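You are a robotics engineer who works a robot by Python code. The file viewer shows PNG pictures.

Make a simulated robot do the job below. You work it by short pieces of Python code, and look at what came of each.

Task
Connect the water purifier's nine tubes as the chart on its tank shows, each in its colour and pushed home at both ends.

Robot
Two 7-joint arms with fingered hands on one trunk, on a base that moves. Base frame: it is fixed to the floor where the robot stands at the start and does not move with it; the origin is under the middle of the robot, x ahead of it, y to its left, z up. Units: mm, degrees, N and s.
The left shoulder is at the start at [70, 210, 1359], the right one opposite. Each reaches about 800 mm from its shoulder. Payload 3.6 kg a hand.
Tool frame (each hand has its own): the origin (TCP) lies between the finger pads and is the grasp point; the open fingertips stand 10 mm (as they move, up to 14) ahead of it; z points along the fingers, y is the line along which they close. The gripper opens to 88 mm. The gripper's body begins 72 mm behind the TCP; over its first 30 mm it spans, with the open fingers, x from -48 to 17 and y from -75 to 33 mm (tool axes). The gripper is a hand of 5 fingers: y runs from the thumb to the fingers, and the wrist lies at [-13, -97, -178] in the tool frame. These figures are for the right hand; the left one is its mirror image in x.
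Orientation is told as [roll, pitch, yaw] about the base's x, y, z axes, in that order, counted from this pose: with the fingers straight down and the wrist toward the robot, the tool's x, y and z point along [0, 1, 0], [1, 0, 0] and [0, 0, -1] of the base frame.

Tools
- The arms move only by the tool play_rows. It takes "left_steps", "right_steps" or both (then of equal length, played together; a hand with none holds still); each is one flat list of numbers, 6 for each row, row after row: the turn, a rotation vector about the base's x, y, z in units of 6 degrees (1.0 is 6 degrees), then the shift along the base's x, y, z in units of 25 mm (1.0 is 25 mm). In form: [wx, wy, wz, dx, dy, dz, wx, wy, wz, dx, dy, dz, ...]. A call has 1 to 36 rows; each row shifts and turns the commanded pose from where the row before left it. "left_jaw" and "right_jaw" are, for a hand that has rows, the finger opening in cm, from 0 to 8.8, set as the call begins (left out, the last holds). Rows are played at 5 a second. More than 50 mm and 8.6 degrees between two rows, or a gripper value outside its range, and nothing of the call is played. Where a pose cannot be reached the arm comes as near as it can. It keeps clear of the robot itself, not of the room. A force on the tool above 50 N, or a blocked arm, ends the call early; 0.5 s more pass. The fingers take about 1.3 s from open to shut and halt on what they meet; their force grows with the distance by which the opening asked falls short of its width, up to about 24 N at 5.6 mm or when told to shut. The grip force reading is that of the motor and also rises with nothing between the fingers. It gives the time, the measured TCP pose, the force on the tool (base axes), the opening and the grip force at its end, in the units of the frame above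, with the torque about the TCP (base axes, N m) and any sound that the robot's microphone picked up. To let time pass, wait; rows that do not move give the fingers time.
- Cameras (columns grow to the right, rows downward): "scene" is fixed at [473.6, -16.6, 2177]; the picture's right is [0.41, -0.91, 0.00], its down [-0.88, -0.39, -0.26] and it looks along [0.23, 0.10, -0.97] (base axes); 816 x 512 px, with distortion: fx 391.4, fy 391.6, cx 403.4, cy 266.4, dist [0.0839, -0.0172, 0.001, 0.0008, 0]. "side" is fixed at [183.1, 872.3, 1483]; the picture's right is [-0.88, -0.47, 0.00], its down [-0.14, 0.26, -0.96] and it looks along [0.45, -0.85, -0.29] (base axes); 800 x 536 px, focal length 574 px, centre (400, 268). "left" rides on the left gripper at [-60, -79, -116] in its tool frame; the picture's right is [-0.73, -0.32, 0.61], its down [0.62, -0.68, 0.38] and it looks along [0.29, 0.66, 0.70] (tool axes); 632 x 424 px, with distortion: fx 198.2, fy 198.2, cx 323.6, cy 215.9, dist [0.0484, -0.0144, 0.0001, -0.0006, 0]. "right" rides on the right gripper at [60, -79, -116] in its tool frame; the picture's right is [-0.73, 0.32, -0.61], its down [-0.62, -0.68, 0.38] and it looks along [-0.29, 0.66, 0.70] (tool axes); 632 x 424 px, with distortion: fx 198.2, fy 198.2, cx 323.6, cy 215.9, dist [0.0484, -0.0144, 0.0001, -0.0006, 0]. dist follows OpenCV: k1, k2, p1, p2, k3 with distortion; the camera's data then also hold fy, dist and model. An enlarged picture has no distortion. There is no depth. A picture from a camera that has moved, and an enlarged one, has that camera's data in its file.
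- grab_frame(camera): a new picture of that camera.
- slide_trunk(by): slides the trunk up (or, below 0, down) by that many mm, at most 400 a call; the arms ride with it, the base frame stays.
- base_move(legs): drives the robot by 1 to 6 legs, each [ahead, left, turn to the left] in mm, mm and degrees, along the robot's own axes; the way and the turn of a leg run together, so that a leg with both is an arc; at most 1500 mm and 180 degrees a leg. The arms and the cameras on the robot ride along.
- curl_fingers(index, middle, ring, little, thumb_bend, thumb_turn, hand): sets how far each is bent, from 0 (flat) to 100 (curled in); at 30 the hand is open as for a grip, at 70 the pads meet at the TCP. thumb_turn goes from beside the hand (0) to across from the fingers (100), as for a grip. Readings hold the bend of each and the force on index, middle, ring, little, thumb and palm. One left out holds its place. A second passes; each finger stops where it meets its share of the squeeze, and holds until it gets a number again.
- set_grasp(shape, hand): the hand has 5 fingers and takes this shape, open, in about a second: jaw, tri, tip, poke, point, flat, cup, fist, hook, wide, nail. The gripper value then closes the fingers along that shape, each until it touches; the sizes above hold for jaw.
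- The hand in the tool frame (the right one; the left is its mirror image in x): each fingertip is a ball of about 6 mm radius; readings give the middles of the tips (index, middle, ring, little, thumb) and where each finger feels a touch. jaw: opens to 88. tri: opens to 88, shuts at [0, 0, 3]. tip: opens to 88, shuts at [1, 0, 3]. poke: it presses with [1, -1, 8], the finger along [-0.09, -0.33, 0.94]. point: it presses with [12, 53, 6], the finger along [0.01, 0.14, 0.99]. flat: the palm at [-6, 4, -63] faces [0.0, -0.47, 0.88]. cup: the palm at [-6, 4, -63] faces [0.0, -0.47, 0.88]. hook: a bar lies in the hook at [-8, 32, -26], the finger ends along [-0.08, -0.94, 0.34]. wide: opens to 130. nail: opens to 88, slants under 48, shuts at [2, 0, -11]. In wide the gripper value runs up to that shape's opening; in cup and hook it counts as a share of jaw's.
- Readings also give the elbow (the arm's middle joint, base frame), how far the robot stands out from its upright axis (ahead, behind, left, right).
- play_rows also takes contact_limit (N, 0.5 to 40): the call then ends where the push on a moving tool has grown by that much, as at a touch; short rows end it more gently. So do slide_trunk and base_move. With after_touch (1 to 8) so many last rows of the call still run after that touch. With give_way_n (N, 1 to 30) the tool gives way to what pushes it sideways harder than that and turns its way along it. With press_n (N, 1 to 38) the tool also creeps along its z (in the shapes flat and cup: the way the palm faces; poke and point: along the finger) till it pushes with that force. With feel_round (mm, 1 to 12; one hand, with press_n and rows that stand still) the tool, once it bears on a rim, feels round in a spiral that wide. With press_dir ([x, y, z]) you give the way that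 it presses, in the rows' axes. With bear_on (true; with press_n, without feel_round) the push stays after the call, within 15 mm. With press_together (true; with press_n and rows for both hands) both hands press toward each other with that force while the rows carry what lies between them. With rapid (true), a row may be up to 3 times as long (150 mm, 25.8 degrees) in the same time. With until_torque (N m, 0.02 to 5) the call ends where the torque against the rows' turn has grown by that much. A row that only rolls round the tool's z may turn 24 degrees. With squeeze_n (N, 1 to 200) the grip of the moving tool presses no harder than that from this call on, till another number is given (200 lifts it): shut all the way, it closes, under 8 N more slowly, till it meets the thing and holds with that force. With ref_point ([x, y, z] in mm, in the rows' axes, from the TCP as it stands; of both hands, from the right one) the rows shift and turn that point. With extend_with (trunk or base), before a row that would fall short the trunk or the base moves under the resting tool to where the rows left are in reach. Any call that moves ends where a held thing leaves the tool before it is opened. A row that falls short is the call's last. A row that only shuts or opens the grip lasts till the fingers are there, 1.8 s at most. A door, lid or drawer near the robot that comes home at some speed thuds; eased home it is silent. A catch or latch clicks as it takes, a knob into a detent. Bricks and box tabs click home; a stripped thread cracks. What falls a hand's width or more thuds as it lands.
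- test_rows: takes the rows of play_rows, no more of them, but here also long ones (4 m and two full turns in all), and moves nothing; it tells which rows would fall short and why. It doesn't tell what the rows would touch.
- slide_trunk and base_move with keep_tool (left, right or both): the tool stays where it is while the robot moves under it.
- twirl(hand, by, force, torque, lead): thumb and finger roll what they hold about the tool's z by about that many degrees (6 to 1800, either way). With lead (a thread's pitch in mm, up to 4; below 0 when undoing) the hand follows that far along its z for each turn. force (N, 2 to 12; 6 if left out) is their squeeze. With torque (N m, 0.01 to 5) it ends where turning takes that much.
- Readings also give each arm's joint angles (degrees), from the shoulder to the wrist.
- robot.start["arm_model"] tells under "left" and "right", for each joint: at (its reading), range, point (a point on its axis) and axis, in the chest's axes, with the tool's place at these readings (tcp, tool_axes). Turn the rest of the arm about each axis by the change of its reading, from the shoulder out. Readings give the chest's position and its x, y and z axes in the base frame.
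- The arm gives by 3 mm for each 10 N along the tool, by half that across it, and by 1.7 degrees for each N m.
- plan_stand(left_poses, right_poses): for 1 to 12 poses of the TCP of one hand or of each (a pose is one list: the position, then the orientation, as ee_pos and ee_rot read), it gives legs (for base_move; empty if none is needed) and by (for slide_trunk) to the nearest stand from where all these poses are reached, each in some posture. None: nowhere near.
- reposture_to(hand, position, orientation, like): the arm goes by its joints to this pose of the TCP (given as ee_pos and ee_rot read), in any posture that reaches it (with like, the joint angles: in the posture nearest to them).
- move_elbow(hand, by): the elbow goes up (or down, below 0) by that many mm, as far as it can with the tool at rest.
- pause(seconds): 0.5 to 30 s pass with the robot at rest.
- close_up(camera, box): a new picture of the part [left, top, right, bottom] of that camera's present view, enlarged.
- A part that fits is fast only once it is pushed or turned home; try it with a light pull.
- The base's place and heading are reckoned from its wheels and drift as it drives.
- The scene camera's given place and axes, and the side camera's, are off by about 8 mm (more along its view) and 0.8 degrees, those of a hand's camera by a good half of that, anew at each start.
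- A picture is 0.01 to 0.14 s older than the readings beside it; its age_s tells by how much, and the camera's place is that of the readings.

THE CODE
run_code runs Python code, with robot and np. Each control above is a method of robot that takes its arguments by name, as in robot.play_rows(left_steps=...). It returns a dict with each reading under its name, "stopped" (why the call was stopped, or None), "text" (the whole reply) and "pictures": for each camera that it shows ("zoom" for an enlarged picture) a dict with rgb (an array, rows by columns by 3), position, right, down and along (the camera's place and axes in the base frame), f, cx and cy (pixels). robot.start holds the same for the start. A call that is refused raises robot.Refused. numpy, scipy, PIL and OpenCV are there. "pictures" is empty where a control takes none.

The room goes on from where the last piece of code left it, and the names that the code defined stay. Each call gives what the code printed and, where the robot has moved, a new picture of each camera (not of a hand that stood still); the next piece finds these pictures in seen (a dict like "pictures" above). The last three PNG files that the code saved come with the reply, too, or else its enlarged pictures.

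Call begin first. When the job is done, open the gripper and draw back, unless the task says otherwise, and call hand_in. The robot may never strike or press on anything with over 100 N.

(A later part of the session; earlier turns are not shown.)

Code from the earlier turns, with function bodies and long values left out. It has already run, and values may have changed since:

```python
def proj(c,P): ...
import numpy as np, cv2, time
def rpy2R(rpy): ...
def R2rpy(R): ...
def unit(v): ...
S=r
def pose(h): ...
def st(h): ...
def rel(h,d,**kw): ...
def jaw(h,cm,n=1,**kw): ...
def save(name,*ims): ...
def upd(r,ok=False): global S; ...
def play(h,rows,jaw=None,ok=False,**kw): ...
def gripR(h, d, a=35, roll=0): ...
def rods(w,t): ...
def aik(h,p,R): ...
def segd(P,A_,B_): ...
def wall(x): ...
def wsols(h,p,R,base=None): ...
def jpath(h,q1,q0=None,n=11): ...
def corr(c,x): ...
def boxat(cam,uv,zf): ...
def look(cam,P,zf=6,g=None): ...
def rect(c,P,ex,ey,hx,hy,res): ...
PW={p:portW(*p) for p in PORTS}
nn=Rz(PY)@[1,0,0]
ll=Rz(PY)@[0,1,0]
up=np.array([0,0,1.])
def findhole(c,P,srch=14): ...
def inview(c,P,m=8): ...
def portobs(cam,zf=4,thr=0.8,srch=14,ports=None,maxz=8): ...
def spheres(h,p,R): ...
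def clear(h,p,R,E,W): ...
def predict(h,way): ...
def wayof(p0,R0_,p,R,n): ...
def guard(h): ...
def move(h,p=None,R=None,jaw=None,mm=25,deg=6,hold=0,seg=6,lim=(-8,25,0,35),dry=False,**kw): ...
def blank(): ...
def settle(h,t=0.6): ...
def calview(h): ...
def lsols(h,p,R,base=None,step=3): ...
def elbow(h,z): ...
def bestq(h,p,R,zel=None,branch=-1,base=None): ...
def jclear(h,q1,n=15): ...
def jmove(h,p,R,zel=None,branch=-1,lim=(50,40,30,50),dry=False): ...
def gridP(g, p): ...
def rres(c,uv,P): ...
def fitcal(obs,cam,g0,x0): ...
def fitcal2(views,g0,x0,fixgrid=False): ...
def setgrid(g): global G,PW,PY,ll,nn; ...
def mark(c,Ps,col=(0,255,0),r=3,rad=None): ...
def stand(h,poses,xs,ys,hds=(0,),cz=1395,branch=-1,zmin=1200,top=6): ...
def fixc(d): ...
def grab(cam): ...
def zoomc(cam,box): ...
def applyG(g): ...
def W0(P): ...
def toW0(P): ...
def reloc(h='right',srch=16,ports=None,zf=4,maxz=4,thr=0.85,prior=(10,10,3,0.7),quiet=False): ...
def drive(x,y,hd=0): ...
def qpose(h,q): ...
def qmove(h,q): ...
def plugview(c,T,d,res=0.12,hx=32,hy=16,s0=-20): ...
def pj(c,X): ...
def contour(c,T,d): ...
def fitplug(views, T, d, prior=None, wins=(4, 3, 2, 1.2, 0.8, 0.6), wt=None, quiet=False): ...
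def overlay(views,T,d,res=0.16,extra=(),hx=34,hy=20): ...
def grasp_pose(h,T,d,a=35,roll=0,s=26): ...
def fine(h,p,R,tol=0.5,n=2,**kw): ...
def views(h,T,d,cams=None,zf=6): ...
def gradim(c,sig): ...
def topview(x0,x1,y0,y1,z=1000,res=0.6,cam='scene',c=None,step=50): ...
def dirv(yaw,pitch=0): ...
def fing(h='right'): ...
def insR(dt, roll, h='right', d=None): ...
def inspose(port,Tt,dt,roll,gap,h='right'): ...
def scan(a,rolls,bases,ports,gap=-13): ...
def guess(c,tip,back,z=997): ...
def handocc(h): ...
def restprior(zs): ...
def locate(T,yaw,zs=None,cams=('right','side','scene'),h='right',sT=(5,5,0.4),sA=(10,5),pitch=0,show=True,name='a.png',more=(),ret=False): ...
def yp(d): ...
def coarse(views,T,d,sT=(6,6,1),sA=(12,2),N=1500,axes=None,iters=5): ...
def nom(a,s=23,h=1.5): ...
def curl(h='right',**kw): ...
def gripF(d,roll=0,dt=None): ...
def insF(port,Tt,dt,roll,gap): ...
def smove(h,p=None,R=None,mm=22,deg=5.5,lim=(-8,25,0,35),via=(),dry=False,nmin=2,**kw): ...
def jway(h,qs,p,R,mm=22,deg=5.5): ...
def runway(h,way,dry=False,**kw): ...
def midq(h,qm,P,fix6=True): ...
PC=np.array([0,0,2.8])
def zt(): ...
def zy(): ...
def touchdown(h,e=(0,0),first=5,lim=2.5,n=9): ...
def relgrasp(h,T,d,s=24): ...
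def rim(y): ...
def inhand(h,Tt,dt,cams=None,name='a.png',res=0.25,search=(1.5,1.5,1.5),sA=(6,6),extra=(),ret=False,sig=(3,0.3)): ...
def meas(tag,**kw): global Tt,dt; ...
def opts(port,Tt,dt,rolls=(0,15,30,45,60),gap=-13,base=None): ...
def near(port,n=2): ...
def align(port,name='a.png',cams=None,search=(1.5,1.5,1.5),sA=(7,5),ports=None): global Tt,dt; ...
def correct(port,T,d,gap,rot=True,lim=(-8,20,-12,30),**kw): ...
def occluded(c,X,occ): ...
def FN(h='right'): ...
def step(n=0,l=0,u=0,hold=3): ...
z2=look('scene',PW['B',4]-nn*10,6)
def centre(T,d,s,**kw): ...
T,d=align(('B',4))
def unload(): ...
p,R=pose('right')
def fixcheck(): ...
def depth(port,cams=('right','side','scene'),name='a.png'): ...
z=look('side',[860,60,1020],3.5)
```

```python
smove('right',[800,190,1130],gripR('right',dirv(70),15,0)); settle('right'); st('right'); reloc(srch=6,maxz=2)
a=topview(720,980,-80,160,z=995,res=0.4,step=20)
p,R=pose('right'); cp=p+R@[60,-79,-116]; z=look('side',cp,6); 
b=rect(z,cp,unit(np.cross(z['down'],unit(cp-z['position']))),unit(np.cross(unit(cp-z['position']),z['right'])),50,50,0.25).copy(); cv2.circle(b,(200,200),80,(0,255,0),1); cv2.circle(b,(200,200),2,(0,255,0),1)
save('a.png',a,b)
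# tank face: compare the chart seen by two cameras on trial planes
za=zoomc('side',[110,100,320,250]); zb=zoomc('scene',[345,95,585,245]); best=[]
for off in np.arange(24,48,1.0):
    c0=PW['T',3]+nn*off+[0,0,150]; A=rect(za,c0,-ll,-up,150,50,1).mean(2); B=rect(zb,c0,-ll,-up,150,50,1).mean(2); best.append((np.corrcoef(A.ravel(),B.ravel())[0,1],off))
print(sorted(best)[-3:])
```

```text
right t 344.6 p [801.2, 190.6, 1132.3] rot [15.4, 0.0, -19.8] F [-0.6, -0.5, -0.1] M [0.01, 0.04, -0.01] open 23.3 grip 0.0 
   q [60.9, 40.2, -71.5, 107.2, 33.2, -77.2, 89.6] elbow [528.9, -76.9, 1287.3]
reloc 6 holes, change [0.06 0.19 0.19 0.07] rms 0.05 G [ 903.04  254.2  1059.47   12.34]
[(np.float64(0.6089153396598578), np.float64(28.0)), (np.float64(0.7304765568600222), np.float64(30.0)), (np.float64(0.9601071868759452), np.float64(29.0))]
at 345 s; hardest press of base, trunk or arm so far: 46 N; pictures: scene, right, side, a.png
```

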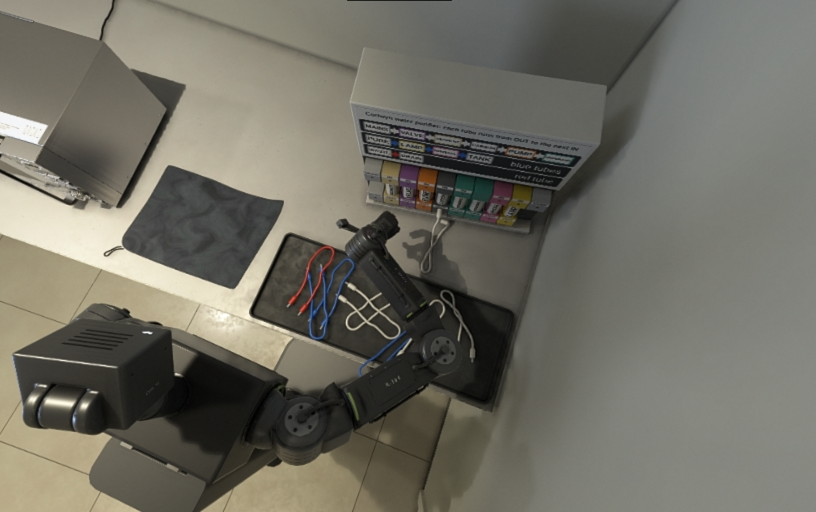

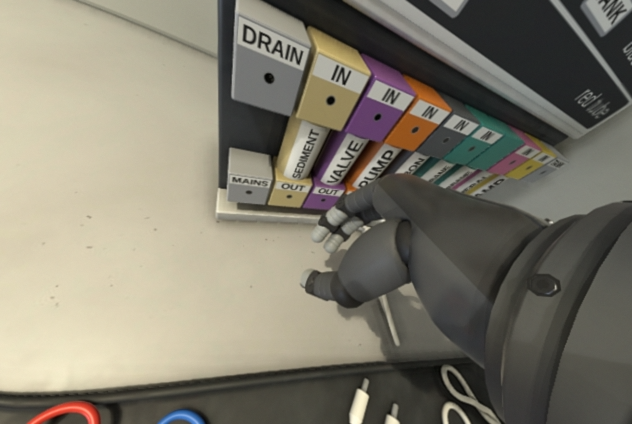

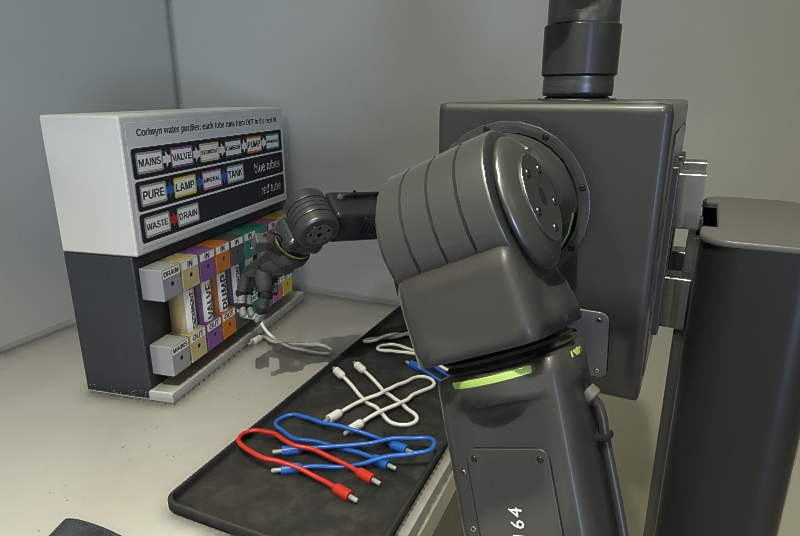

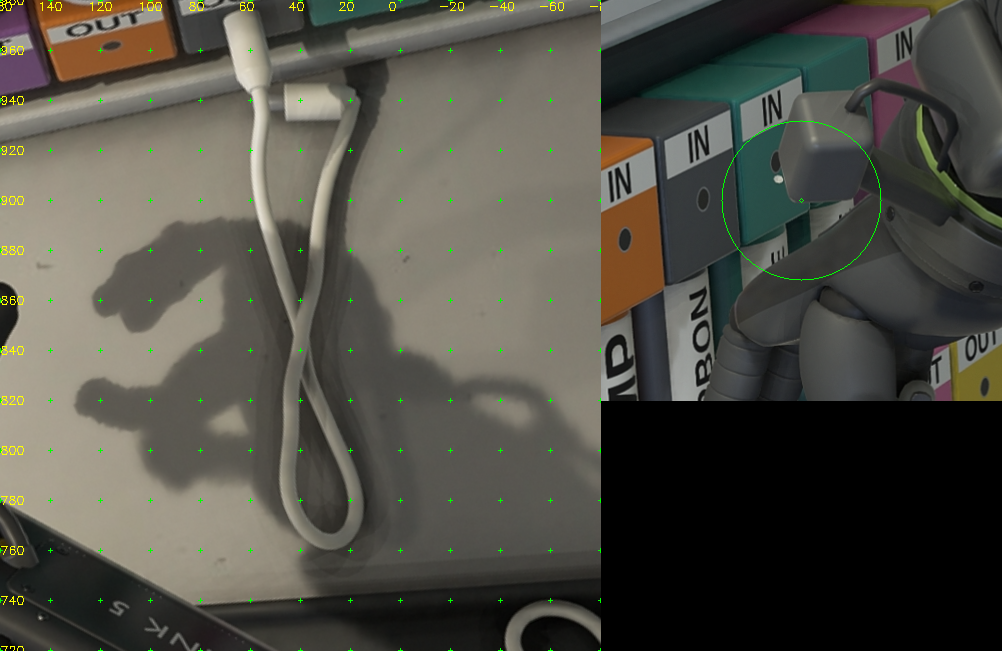

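```python
upd(robot.set_grasp(shape='point',hand='right')); settle('right',1); print(S['right_fingertips'])
PT=np.array(S['right_fingertips'][0])
Rp=rpy2R([0,-8,12]); 
smove('right',np.array([897,40,1075])-Rp@PT,Rp,dry=True)
p,R=pose('right'); save('a.png',look('side',p+[20,0,30],4))
```

```text
[[12.6, 52.0, 0.0], [-7.9, -6.2, -48.5], [-20.3, -7.5, -53.3], [-30.9, -8.1, -56.4], [15.2, 25.9, -22.7]]
rows 11 clear [ 64.59 139.69  53.49 101.97] margin 5 [ 62.24  55.7  -80.71  86.    51.39 -34.18  33.6 ] [ 478.85 -139.29 1311.56] every row is in reach
at 347 s; hardest press of base, trunk or arm so far: 46 N; pictures: scene, right, side, a.png
```

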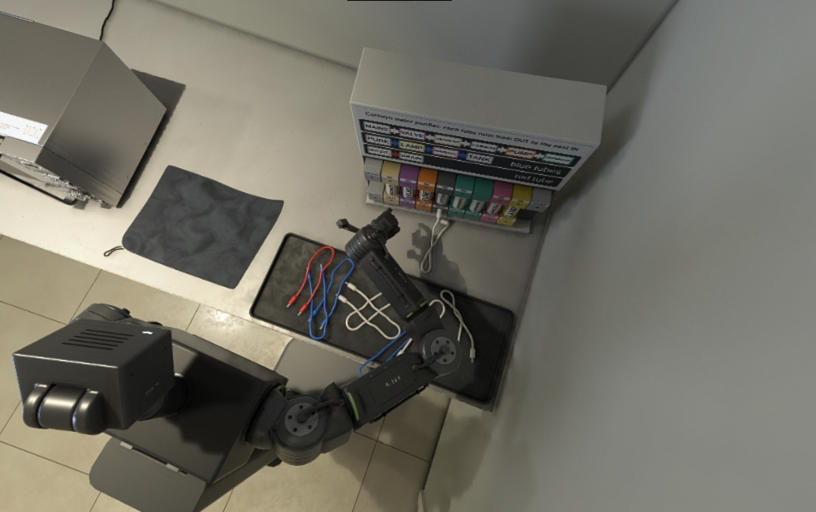

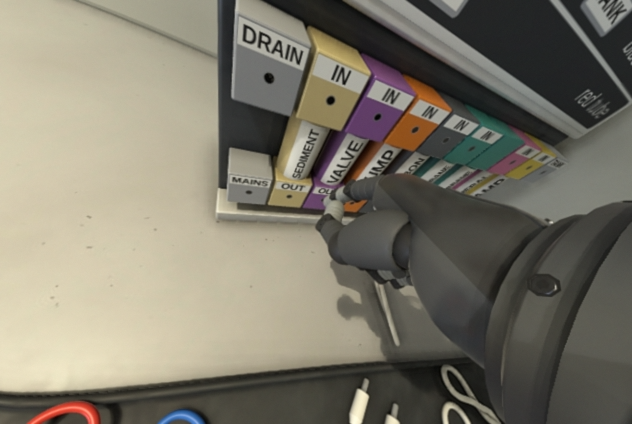

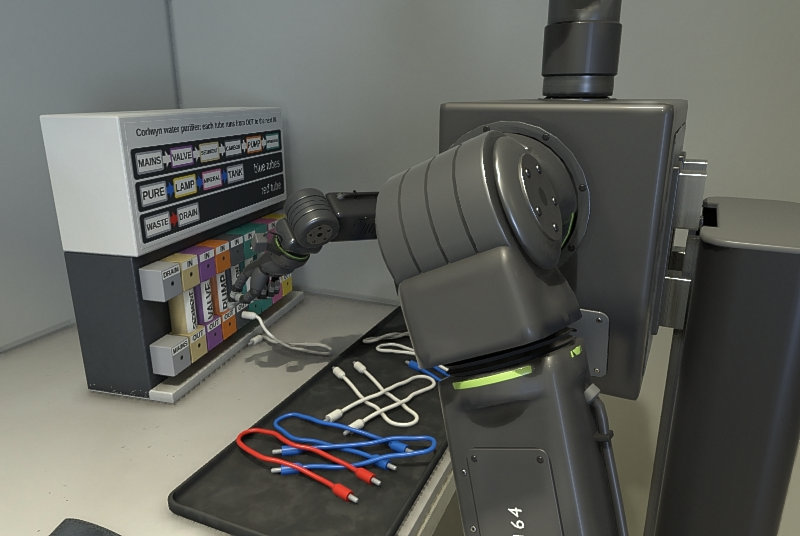

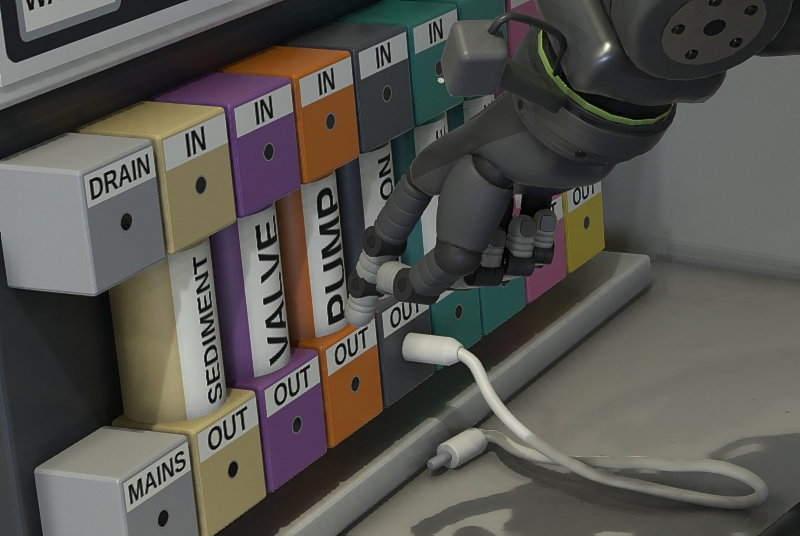

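```python
PT=np.array([12.6,52,0.]); Rp=rpy2R([0,-5,15])
def tipto(P,R=None,**kw):
    R=pose('right')[1] if R is None else R; return smove('right',np.array(P,float)-R@PT,R,**kw)
tipto([890,45,1085],Rp); tipto([904,39,1035]); tipto([904,39,zt()+17],mm=10)
touchdown('right',first=4,lim=2.5); p,R=pose('right'); print(p+R@PT,zt(),S['right_finger forces'])
rel('right',[0,0,1.0]); z0=(pose('right')[0]+R@PT)[2]
tipto([868,-60,z0],via=[(np.array([900,0,z0])-R@PT,R)],mm=10); print(S['right_wrist_force'])
tipto([868,-52,z0+5]); tipto([850,-40,1090]); settle('right',1)
save('a.png',topview(720,980,-160,100,z=995,res=0.45,step=20),look('side',[870,0,1010],4))
```

```text
>> stopped in row 9 (right hand): the force on the tool changed by as much as was asked; the commanded pose now lies on the row's line, as far along as the tool got
[904.74  38.11 993.9 ] 989.0703796652471 [1.7, 0.0, 0.0, 0.0, 0.0, 0.0]
Traceback (most recent call last):
  File "code86", line 8, in <module>
    tipto([868,-60,z0],via=[(np.array([900,0,z0])-R@PT,R)],mm=10); print(S['right_wrist_force'])
    ~~~~~^^^^^^^^^^^^^^^^^^^^^^^^^^^^^^^^^^^^^^^^^^^^^^^^^^^^^^^^
  File "code86", line 4, in tipto
    R=pose('right')[1] if R is None else R; return smove('right',np.array(P,float)-R@PT,R,**kw)
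                                                   ~~~~~^^^^^^^^^^^^^^^^^^^^^^^^^^^^^^^^^^^^^^^
  File "code66", line 16, in smove
    if (mn<np.array(lim)).any(): raise Halt('predicted clearance %s elbow %s'%(mn,E))
                                 ^^^^^^^^^^^^^^^^^^^^^^^^^^^^^^^^^^^^^^^^^^^^^^^^^^^^
Halt: predicted clearance [-12.57  64.09  46.12  92.86] elbow [ 457.58 -149.68 1294.5 ]
at 356 s; hardest press of base, trunk or arm so far: 46 N; pictures: scene, right, side
```

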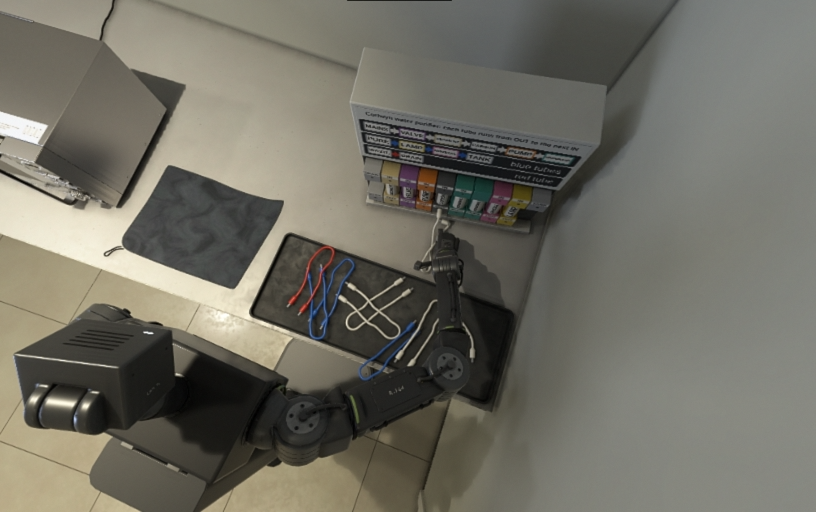

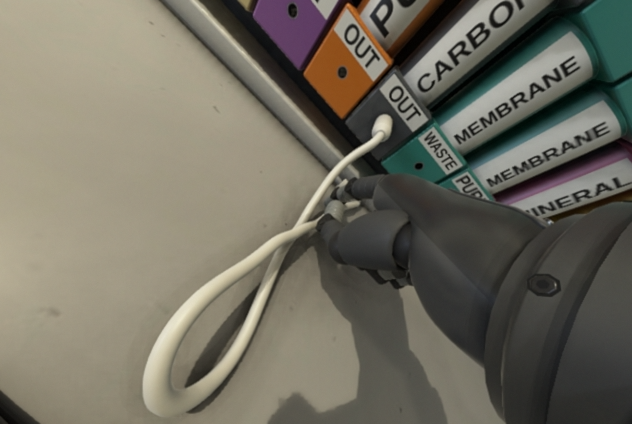

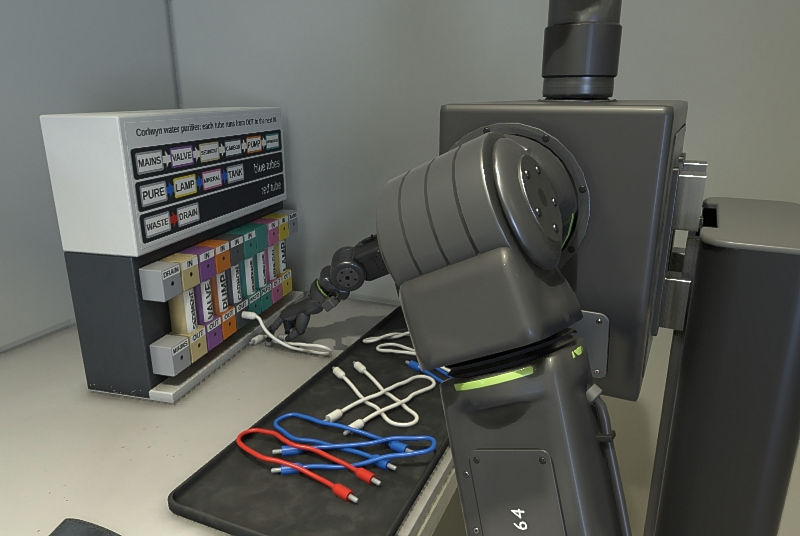

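```python
def spheres(h,p,R):
    sg=np.array([1 if h=='right' else -1,1,1]); ft=np.array(S[h+'_fingertips'])
    out=[(p+R@ft[i],7) for i in (0,1,4)]
    rest=[((-36,28,-40),9),((-30,-7,-52),8),((7*1,max(ft[0][1],10)*0.45+24,-29),8),((-38,28,-65),12),((8,28,-70),12),((4,-34,-48),12),((-13,-55,-120),44),((-13,-97,-178),52),((63,-86,-124),17)]
    return out+[(p+R@(np.array(c)*sg),r) for c,r in rest]
def clear(h,p,R,E,W):
    sp=spheres(h,p,R)+[(E+(W-E)*t,60 if t==0 else 48) for t in (0,.25,.5,.75)]
    o=PW['B',0]; tb=1e3; pu=1e3; wl=1e3; arm=1e3; z0=G[2]-70.4
    for i,(c,r) in enumerate(sp):
        wl=min(wl,c[1]-r-wall(c[0]))
        if c[0]+r>425:
            if i>=9: arm=min(arm,c[2]-r-z0)
            else: tb=min(tb,c[2]-r-z0)
        d=c-o; s,l=d@nn,d@ll
        if -520-r<l<45+r and c[2]-r<1480: pu=min(pu,(0 if c[2]-r<G[2]+155 else 29)-s-r)
    return np.array([tb,arm,pu,wl])
p,R=pose('right'); z0=(p+R@PT)[2]
tipto([868,-60,z0],via=[(np.array([900,0,z0])-R@PT,R)],mm=10); print(S['right_wrist_force'])
tipto([868,-52,z0+5]); tipto([850,-20,1100]); settle('right',1)
save('a.png',topview(720,980,-160,100,z=995,res=0.45,step=20),look('side',[870,0,1010],4))
```

```text
[0.6, 0.5, 1.4]
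at 364 s; hardest press of base, trunk or arm so far: 46 N; pictures: scene, right, side, a.png
```

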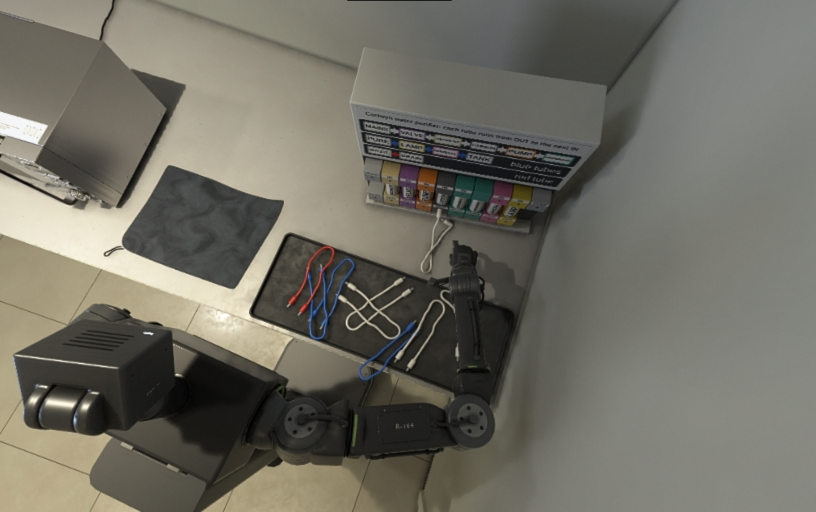

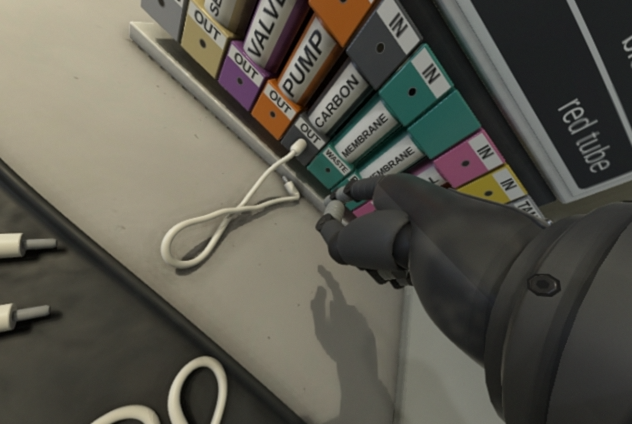

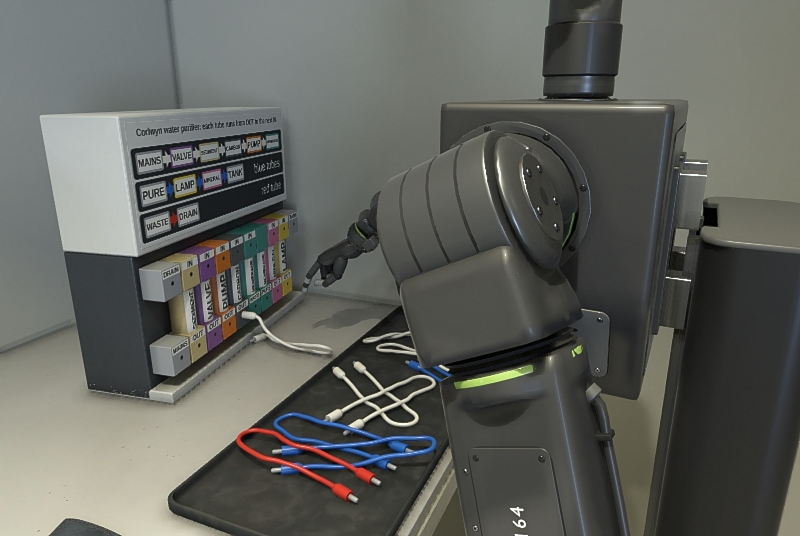

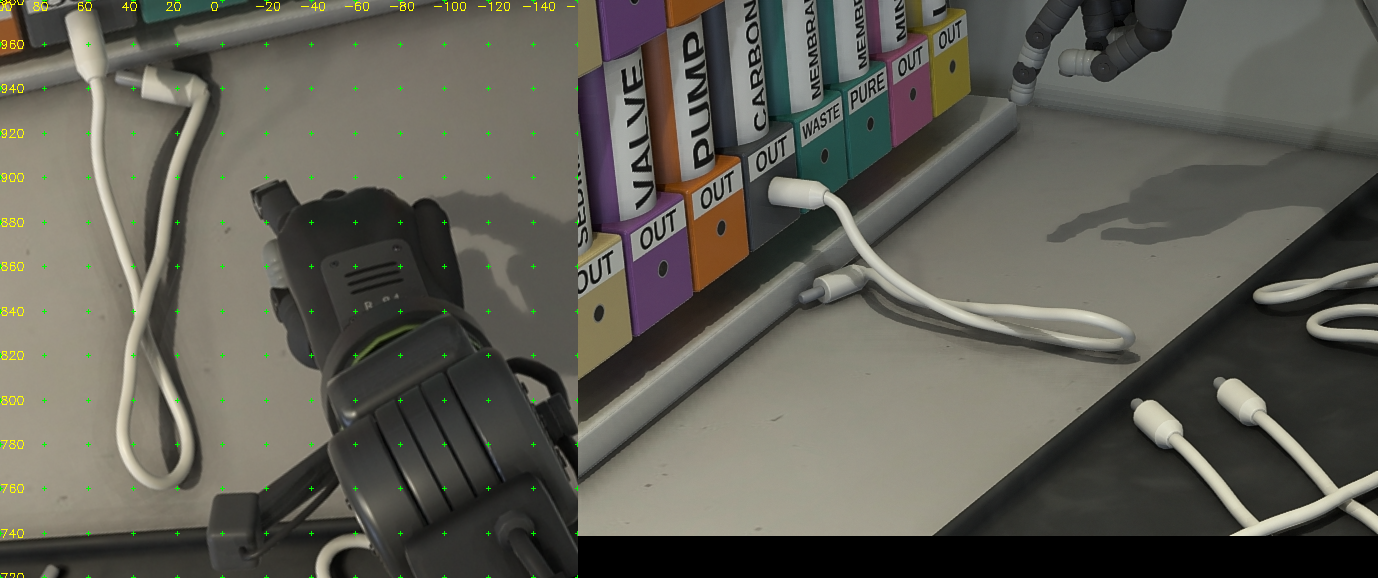

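```python
def heights(pts,zplane,cams=('side','right'),zs=(992,1002,1012,1022),zf=5):
    g=grab('scene'); out=[]
    Ps=[[g['position']+(np.array([x,y,zplane])-g['position'])*(z-g['position'][2])/(zplane-g['position'][2]) for z in zs] for x,y in pts]
    for cam in cams:
        c=look(cam,np.mean(Ps,axis=(0,1)),zf if cam!='right' else 3); im=c['rgb'].copy()
        for row in Ps:
            for P,col in zip(row,[(255,0,0),(0,255,0),(0,128,255),(255,255,0)]): cv2.circle(im,tuple(int(round(x)) for x in proj(c,P)),2,col,-1)
        out.append(im)
    return out
save('a.png',*heights([(920,14.5),(900,20),(880,24),(860,29),(900,53),(880,48),(860,41)],995,zf=6))
```

```text
at 364 s; hardest press of base, trunk or arm so far: 46 N; pictures: a.png
```

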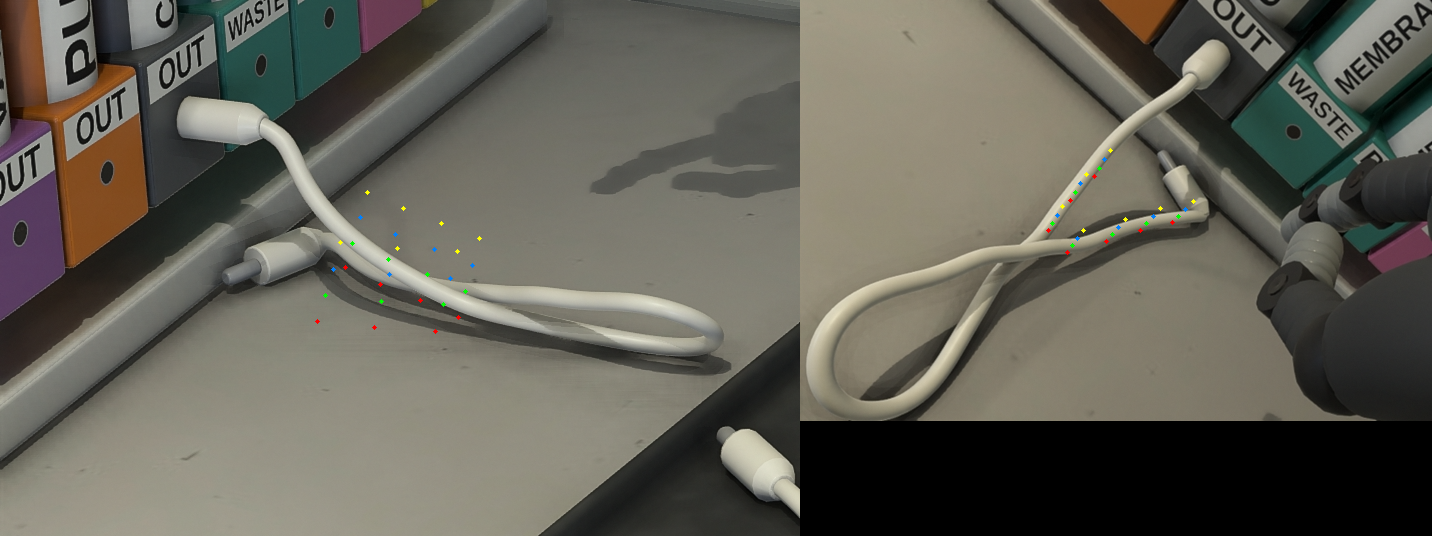

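```python
import inspect
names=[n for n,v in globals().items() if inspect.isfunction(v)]
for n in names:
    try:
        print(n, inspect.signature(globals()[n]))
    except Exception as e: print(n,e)
a=robot.grab_frame(camera='scene'); b=robot.grab_frame(camera='side'); c=robot.grab_frame(camera='right')
from PIL import Image
Image.fromarray(a['pictures']['scene']['rgb']).resize((1632,1024)).save('s0.png')
Image.fromarray(b['pictures']['side']['rgb']).resize((1600,1072)).save('s1.png')
Image.fromarray(c['pictures']['right']['rgb']).resize((1264,848)).save('s2.png')
```

```text
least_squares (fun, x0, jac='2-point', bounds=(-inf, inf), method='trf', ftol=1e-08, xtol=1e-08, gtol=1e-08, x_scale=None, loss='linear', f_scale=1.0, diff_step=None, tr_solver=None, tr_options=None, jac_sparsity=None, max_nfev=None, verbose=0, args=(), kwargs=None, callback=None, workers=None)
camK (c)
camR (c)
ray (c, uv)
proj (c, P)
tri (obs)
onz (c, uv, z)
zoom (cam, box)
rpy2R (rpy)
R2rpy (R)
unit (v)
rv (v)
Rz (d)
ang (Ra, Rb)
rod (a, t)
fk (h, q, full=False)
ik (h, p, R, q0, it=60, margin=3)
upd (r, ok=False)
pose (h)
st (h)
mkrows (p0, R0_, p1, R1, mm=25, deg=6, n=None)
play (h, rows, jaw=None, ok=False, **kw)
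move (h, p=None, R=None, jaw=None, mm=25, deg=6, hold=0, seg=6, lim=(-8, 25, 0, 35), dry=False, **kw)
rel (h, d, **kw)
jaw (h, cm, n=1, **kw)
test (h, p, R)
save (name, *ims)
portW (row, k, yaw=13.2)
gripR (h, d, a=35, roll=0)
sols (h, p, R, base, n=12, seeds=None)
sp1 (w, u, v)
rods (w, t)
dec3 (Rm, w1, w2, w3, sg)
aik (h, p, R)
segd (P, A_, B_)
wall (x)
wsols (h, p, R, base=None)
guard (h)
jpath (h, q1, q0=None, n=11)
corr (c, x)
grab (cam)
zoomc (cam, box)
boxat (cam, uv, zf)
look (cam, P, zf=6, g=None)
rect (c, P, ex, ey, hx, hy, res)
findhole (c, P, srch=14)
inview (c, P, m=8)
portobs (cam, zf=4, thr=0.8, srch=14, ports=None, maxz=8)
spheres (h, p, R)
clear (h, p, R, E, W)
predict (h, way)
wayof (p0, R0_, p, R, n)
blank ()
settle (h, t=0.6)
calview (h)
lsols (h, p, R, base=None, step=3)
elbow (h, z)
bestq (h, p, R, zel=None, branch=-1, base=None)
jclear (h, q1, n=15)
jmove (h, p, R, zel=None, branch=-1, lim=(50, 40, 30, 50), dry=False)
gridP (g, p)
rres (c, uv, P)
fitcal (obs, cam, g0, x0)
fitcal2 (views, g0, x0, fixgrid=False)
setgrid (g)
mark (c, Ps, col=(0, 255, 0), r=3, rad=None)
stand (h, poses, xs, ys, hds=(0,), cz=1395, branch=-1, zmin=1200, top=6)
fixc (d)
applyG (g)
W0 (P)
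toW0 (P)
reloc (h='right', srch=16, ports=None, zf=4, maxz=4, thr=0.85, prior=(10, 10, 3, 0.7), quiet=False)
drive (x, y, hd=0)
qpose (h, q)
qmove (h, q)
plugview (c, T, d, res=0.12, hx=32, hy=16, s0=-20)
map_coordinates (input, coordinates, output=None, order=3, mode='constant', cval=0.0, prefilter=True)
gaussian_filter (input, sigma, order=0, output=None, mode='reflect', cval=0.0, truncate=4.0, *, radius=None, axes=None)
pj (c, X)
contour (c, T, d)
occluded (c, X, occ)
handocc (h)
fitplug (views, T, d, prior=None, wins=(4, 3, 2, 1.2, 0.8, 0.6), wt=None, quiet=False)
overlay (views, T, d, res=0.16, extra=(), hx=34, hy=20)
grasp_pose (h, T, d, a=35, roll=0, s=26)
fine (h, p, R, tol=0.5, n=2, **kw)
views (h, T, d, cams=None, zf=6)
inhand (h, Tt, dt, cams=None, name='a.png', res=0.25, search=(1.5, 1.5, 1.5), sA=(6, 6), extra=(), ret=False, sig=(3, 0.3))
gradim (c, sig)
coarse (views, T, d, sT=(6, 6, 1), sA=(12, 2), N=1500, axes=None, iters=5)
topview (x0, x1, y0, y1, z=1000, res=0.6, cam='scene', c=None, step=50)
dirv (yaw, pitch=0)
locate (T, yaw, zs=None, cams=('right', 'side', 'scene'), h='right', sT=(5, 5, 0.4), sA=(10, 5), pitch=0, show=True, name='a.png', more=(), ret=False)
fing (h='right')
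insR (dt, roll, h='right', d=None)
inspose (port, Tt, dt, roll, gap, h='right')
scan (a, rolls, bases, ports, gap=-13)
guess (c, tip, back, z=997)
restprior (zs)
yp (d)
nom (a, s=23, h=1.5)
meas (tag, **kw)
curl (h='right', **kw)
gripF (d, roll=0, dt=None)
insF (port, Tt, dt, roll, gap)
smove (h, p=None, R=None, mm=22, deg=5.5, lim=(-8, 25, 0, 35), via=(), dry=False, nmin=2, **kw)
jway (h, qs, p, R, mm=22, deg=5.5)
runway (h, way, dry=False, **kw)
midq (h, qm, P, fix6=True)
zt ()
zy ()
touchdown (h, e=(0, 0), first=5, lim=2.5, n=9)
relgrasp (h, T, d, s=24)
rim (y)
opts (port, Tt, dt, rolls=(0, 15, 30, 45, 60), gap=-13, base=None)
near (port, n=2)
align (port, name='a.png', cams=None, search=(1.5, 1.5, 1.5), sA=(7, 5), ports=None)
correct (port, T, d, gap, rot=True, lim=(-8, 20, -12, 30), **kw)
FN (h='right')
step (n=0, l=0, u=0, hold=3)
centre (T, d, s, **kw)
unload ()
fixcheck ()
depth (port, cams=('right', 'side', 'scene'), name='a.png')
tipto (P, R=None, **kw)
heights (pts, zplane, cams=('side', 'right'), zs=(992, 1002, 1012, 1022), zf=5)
at 364 s; hardest press of base, trunk or arm so far: 46 N; pictures: s0.png, s1.png, s2.png
```

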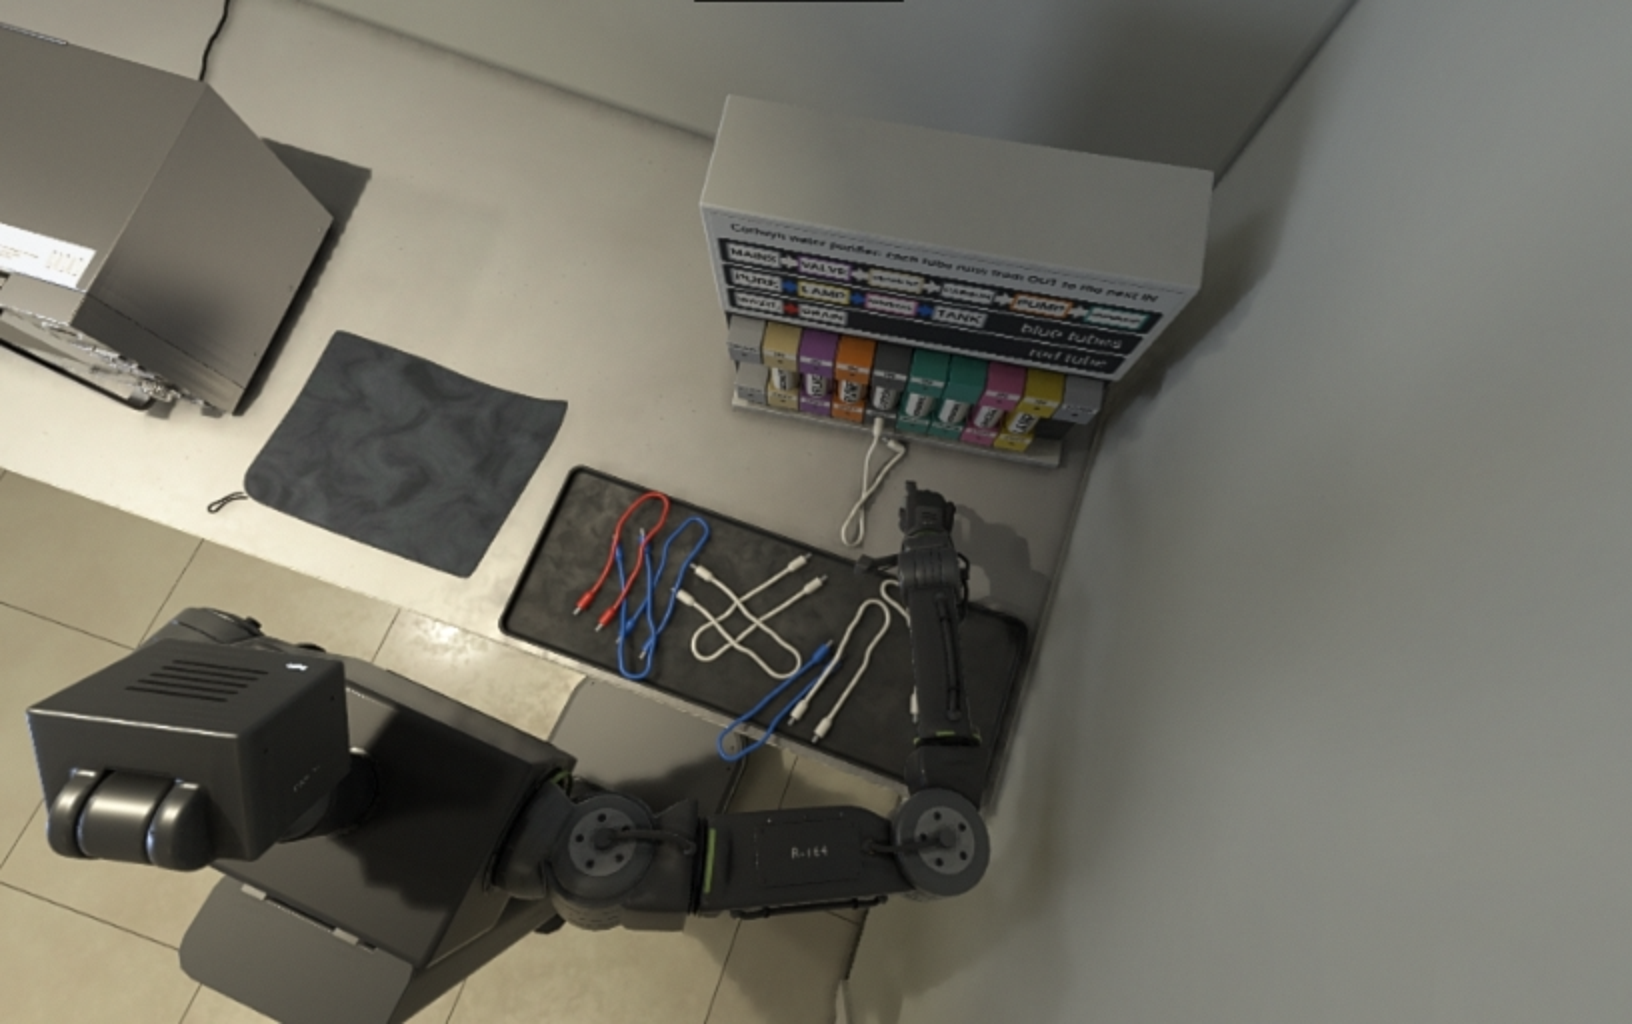

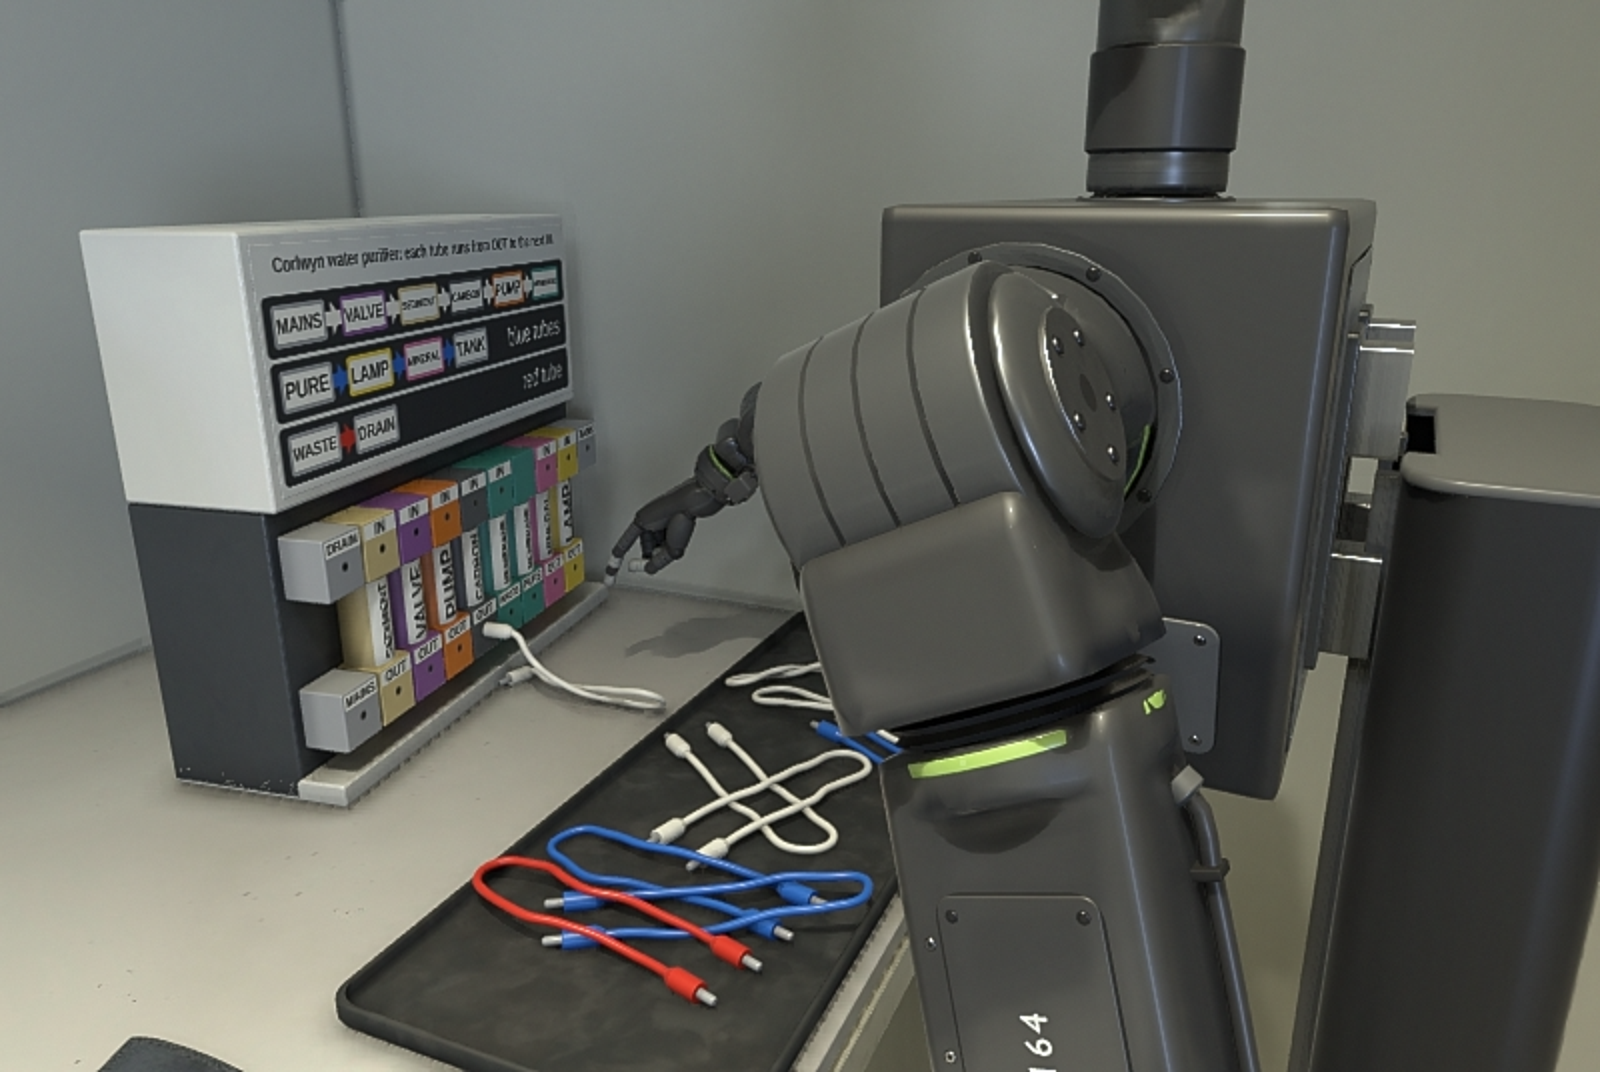

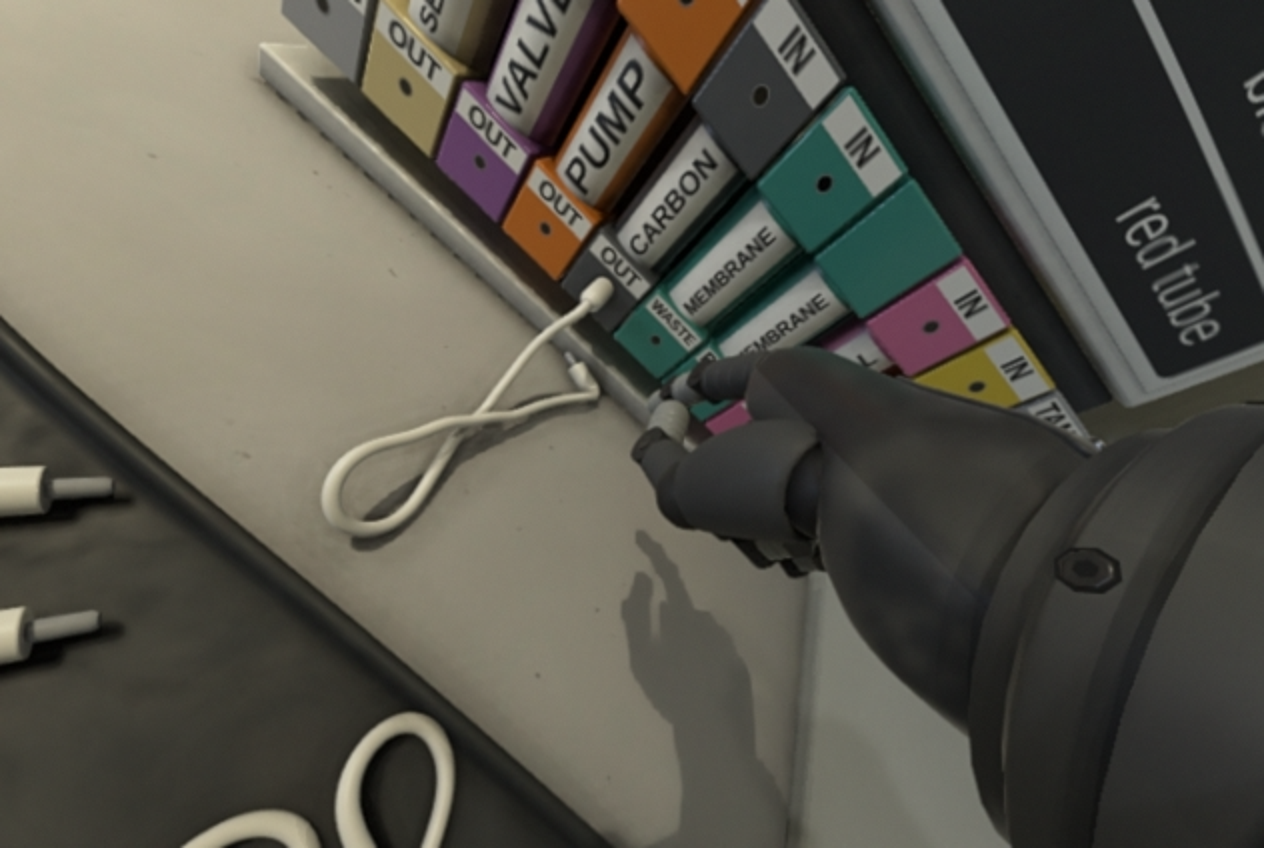

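```python
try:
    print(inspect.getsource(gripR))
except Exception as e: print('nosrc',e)
for a_,r_ in [(0,0),(45,0),(45,30)]:
    R=gripR('right',np.array([1.,0,0]),a_,r_); print(a_,r_,np.round(R.T,2).tolist(), np.round(R2rpy(R),1))
print(nom(15,24))
import dis
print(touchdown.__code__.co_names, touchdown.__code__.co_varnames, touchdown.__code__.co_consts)
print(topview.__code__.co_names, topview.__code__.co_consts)
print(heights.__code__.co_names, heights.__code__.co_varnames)
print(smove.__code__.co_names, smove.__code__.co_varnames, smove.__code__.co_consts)
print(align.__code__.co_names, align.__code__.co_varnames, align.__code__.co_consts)
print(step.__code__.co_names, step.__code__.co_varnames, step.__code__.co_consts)
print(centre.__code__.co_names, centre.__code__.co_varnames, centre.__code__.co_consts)
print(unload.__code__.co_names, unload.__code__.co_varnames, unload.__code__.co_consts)
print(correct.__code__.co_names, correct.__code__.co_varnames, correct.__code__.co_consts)
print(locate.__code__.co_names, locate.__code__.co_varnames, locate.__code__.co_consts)
print(S['right'].keys() if isinstance(S.get('right'),dict) else S.keys())
ims=[]
for cam,zf in [('scene',5),('right',3),('side',4)]:
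    c=look(cam,np.array([850,40,1000.]),zf)
    ims.append(topview(730,970,-60,140,z=1003,res=0.4,c=c,step=20))
save('a.png',*ims)
```

```text
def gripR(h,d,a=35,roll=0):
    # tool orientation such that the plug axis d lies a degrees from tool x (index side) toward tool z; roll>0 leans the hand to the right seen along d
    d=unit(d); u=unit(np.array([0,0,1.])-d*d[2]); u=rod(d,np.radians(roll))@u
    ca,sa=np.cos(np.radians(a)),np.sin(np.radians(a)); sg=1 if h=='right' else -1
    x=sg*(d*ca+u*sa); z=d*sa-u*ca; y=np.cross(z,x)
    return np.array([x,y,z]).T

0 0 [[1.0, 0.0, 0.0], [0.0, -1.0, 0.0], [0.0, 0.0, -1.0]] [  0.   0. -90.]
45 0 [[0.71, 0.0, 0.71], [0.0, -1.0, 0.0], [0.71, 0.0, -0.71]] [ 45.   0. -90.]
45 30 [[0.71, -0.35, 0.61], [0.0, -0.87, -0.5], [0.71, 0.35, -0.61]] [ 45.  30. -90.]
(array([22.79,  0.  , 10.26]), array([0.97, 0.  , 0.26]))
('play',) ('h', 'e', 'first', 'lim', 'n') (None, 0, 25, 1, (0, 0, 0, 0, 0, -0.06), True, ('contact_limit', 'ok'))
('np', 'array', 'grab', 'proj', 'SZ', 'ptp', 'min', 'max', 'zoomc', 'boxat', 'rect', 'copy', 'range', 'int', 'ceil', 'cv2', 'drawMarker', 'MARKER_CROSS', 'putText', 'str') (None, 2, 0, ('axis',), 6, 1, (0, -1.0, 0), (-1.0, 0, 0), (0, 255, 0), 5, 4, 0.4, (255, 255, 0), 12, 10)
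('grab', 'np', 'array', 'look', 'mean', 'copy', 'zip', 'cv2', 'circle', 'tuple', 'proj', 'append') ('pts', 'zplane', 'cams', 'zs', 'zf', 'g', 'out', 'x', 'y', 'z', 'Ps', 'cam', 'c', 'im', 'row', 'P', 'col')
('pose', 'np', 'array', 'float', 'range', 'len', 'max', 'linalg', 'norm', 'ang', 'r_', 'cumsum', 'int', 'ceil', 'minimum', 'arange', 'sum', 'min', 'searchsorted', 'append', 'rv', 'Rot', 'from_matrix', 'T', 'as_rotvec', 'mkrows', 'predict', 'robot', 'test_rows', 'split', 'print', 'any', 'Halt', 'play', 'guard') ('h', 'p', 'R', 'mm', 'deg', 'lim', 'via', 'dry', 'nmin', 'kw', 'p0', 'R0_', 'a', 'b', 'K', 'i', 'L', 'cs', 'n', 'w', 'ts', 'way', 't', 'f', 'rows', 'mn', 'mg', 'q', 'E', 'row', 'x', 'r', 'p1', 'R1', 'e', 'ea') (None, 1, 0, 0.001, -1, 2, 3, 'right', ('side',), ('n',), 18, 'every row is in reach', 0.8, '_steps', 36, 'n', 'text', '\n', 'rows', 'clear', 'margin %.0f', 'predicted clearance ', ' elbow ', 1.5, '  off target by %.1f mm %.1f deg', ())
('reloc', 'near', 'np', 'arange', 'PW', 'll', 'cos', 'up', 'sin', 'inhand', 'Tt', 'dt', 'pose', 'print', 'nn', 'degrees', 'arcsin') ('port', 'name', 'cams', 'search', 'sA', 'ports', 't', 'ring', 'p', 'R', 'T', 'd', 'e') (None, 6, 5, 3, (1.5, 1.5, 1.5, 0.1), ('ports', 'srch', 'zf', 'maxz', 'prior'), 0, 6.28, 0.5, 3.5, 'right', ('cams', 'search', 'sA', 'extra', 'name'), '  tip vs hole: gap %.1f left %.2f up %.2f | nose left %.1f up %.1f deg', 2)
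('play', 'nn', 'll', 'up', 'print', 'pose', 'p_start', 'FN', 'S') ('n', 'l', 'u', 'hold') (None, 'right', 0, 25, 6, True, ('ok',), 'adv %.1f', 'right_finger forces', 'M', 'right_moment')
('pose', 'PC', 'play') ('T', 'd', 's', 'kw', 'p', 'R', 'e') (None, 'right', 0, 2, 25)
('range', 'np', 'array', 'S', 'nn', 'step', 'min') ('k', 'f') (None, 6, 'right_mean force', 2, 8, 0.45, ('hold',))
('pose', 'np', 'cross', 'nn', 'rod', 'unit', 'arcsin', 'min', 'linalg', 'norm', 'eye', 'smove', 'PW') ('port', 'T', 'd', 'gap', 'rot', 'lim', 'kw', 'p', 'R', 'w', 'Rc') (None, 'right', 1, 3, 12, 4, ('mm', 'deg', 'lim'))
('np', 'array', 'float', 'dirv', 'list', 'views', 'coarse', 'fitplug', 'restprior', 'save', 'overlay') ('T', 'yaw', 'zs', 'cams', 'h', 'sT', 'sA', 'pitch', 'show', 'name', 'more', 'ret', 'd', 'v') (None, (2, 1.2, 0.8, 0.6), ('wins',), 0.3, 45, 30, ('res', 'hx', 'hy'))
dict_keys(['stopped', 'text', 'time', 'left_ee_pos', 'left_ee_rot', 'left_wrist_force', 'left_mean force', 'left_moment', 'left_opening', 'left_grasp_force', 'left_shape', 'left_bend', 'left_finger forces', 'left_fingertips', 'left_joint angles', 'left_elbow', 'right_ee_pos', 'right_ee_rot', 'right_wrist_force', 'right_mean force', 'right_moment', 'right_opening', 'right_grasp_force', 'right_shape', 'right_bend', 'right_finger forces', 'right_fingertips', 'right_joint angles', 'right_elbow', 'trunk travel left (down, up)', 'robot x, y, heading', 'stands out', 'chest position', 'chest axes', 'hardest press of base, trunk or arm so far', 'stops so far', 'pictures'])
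at 364 s; hardest press of base, trunk or arm so far: 46 N; pictures: a.png
```

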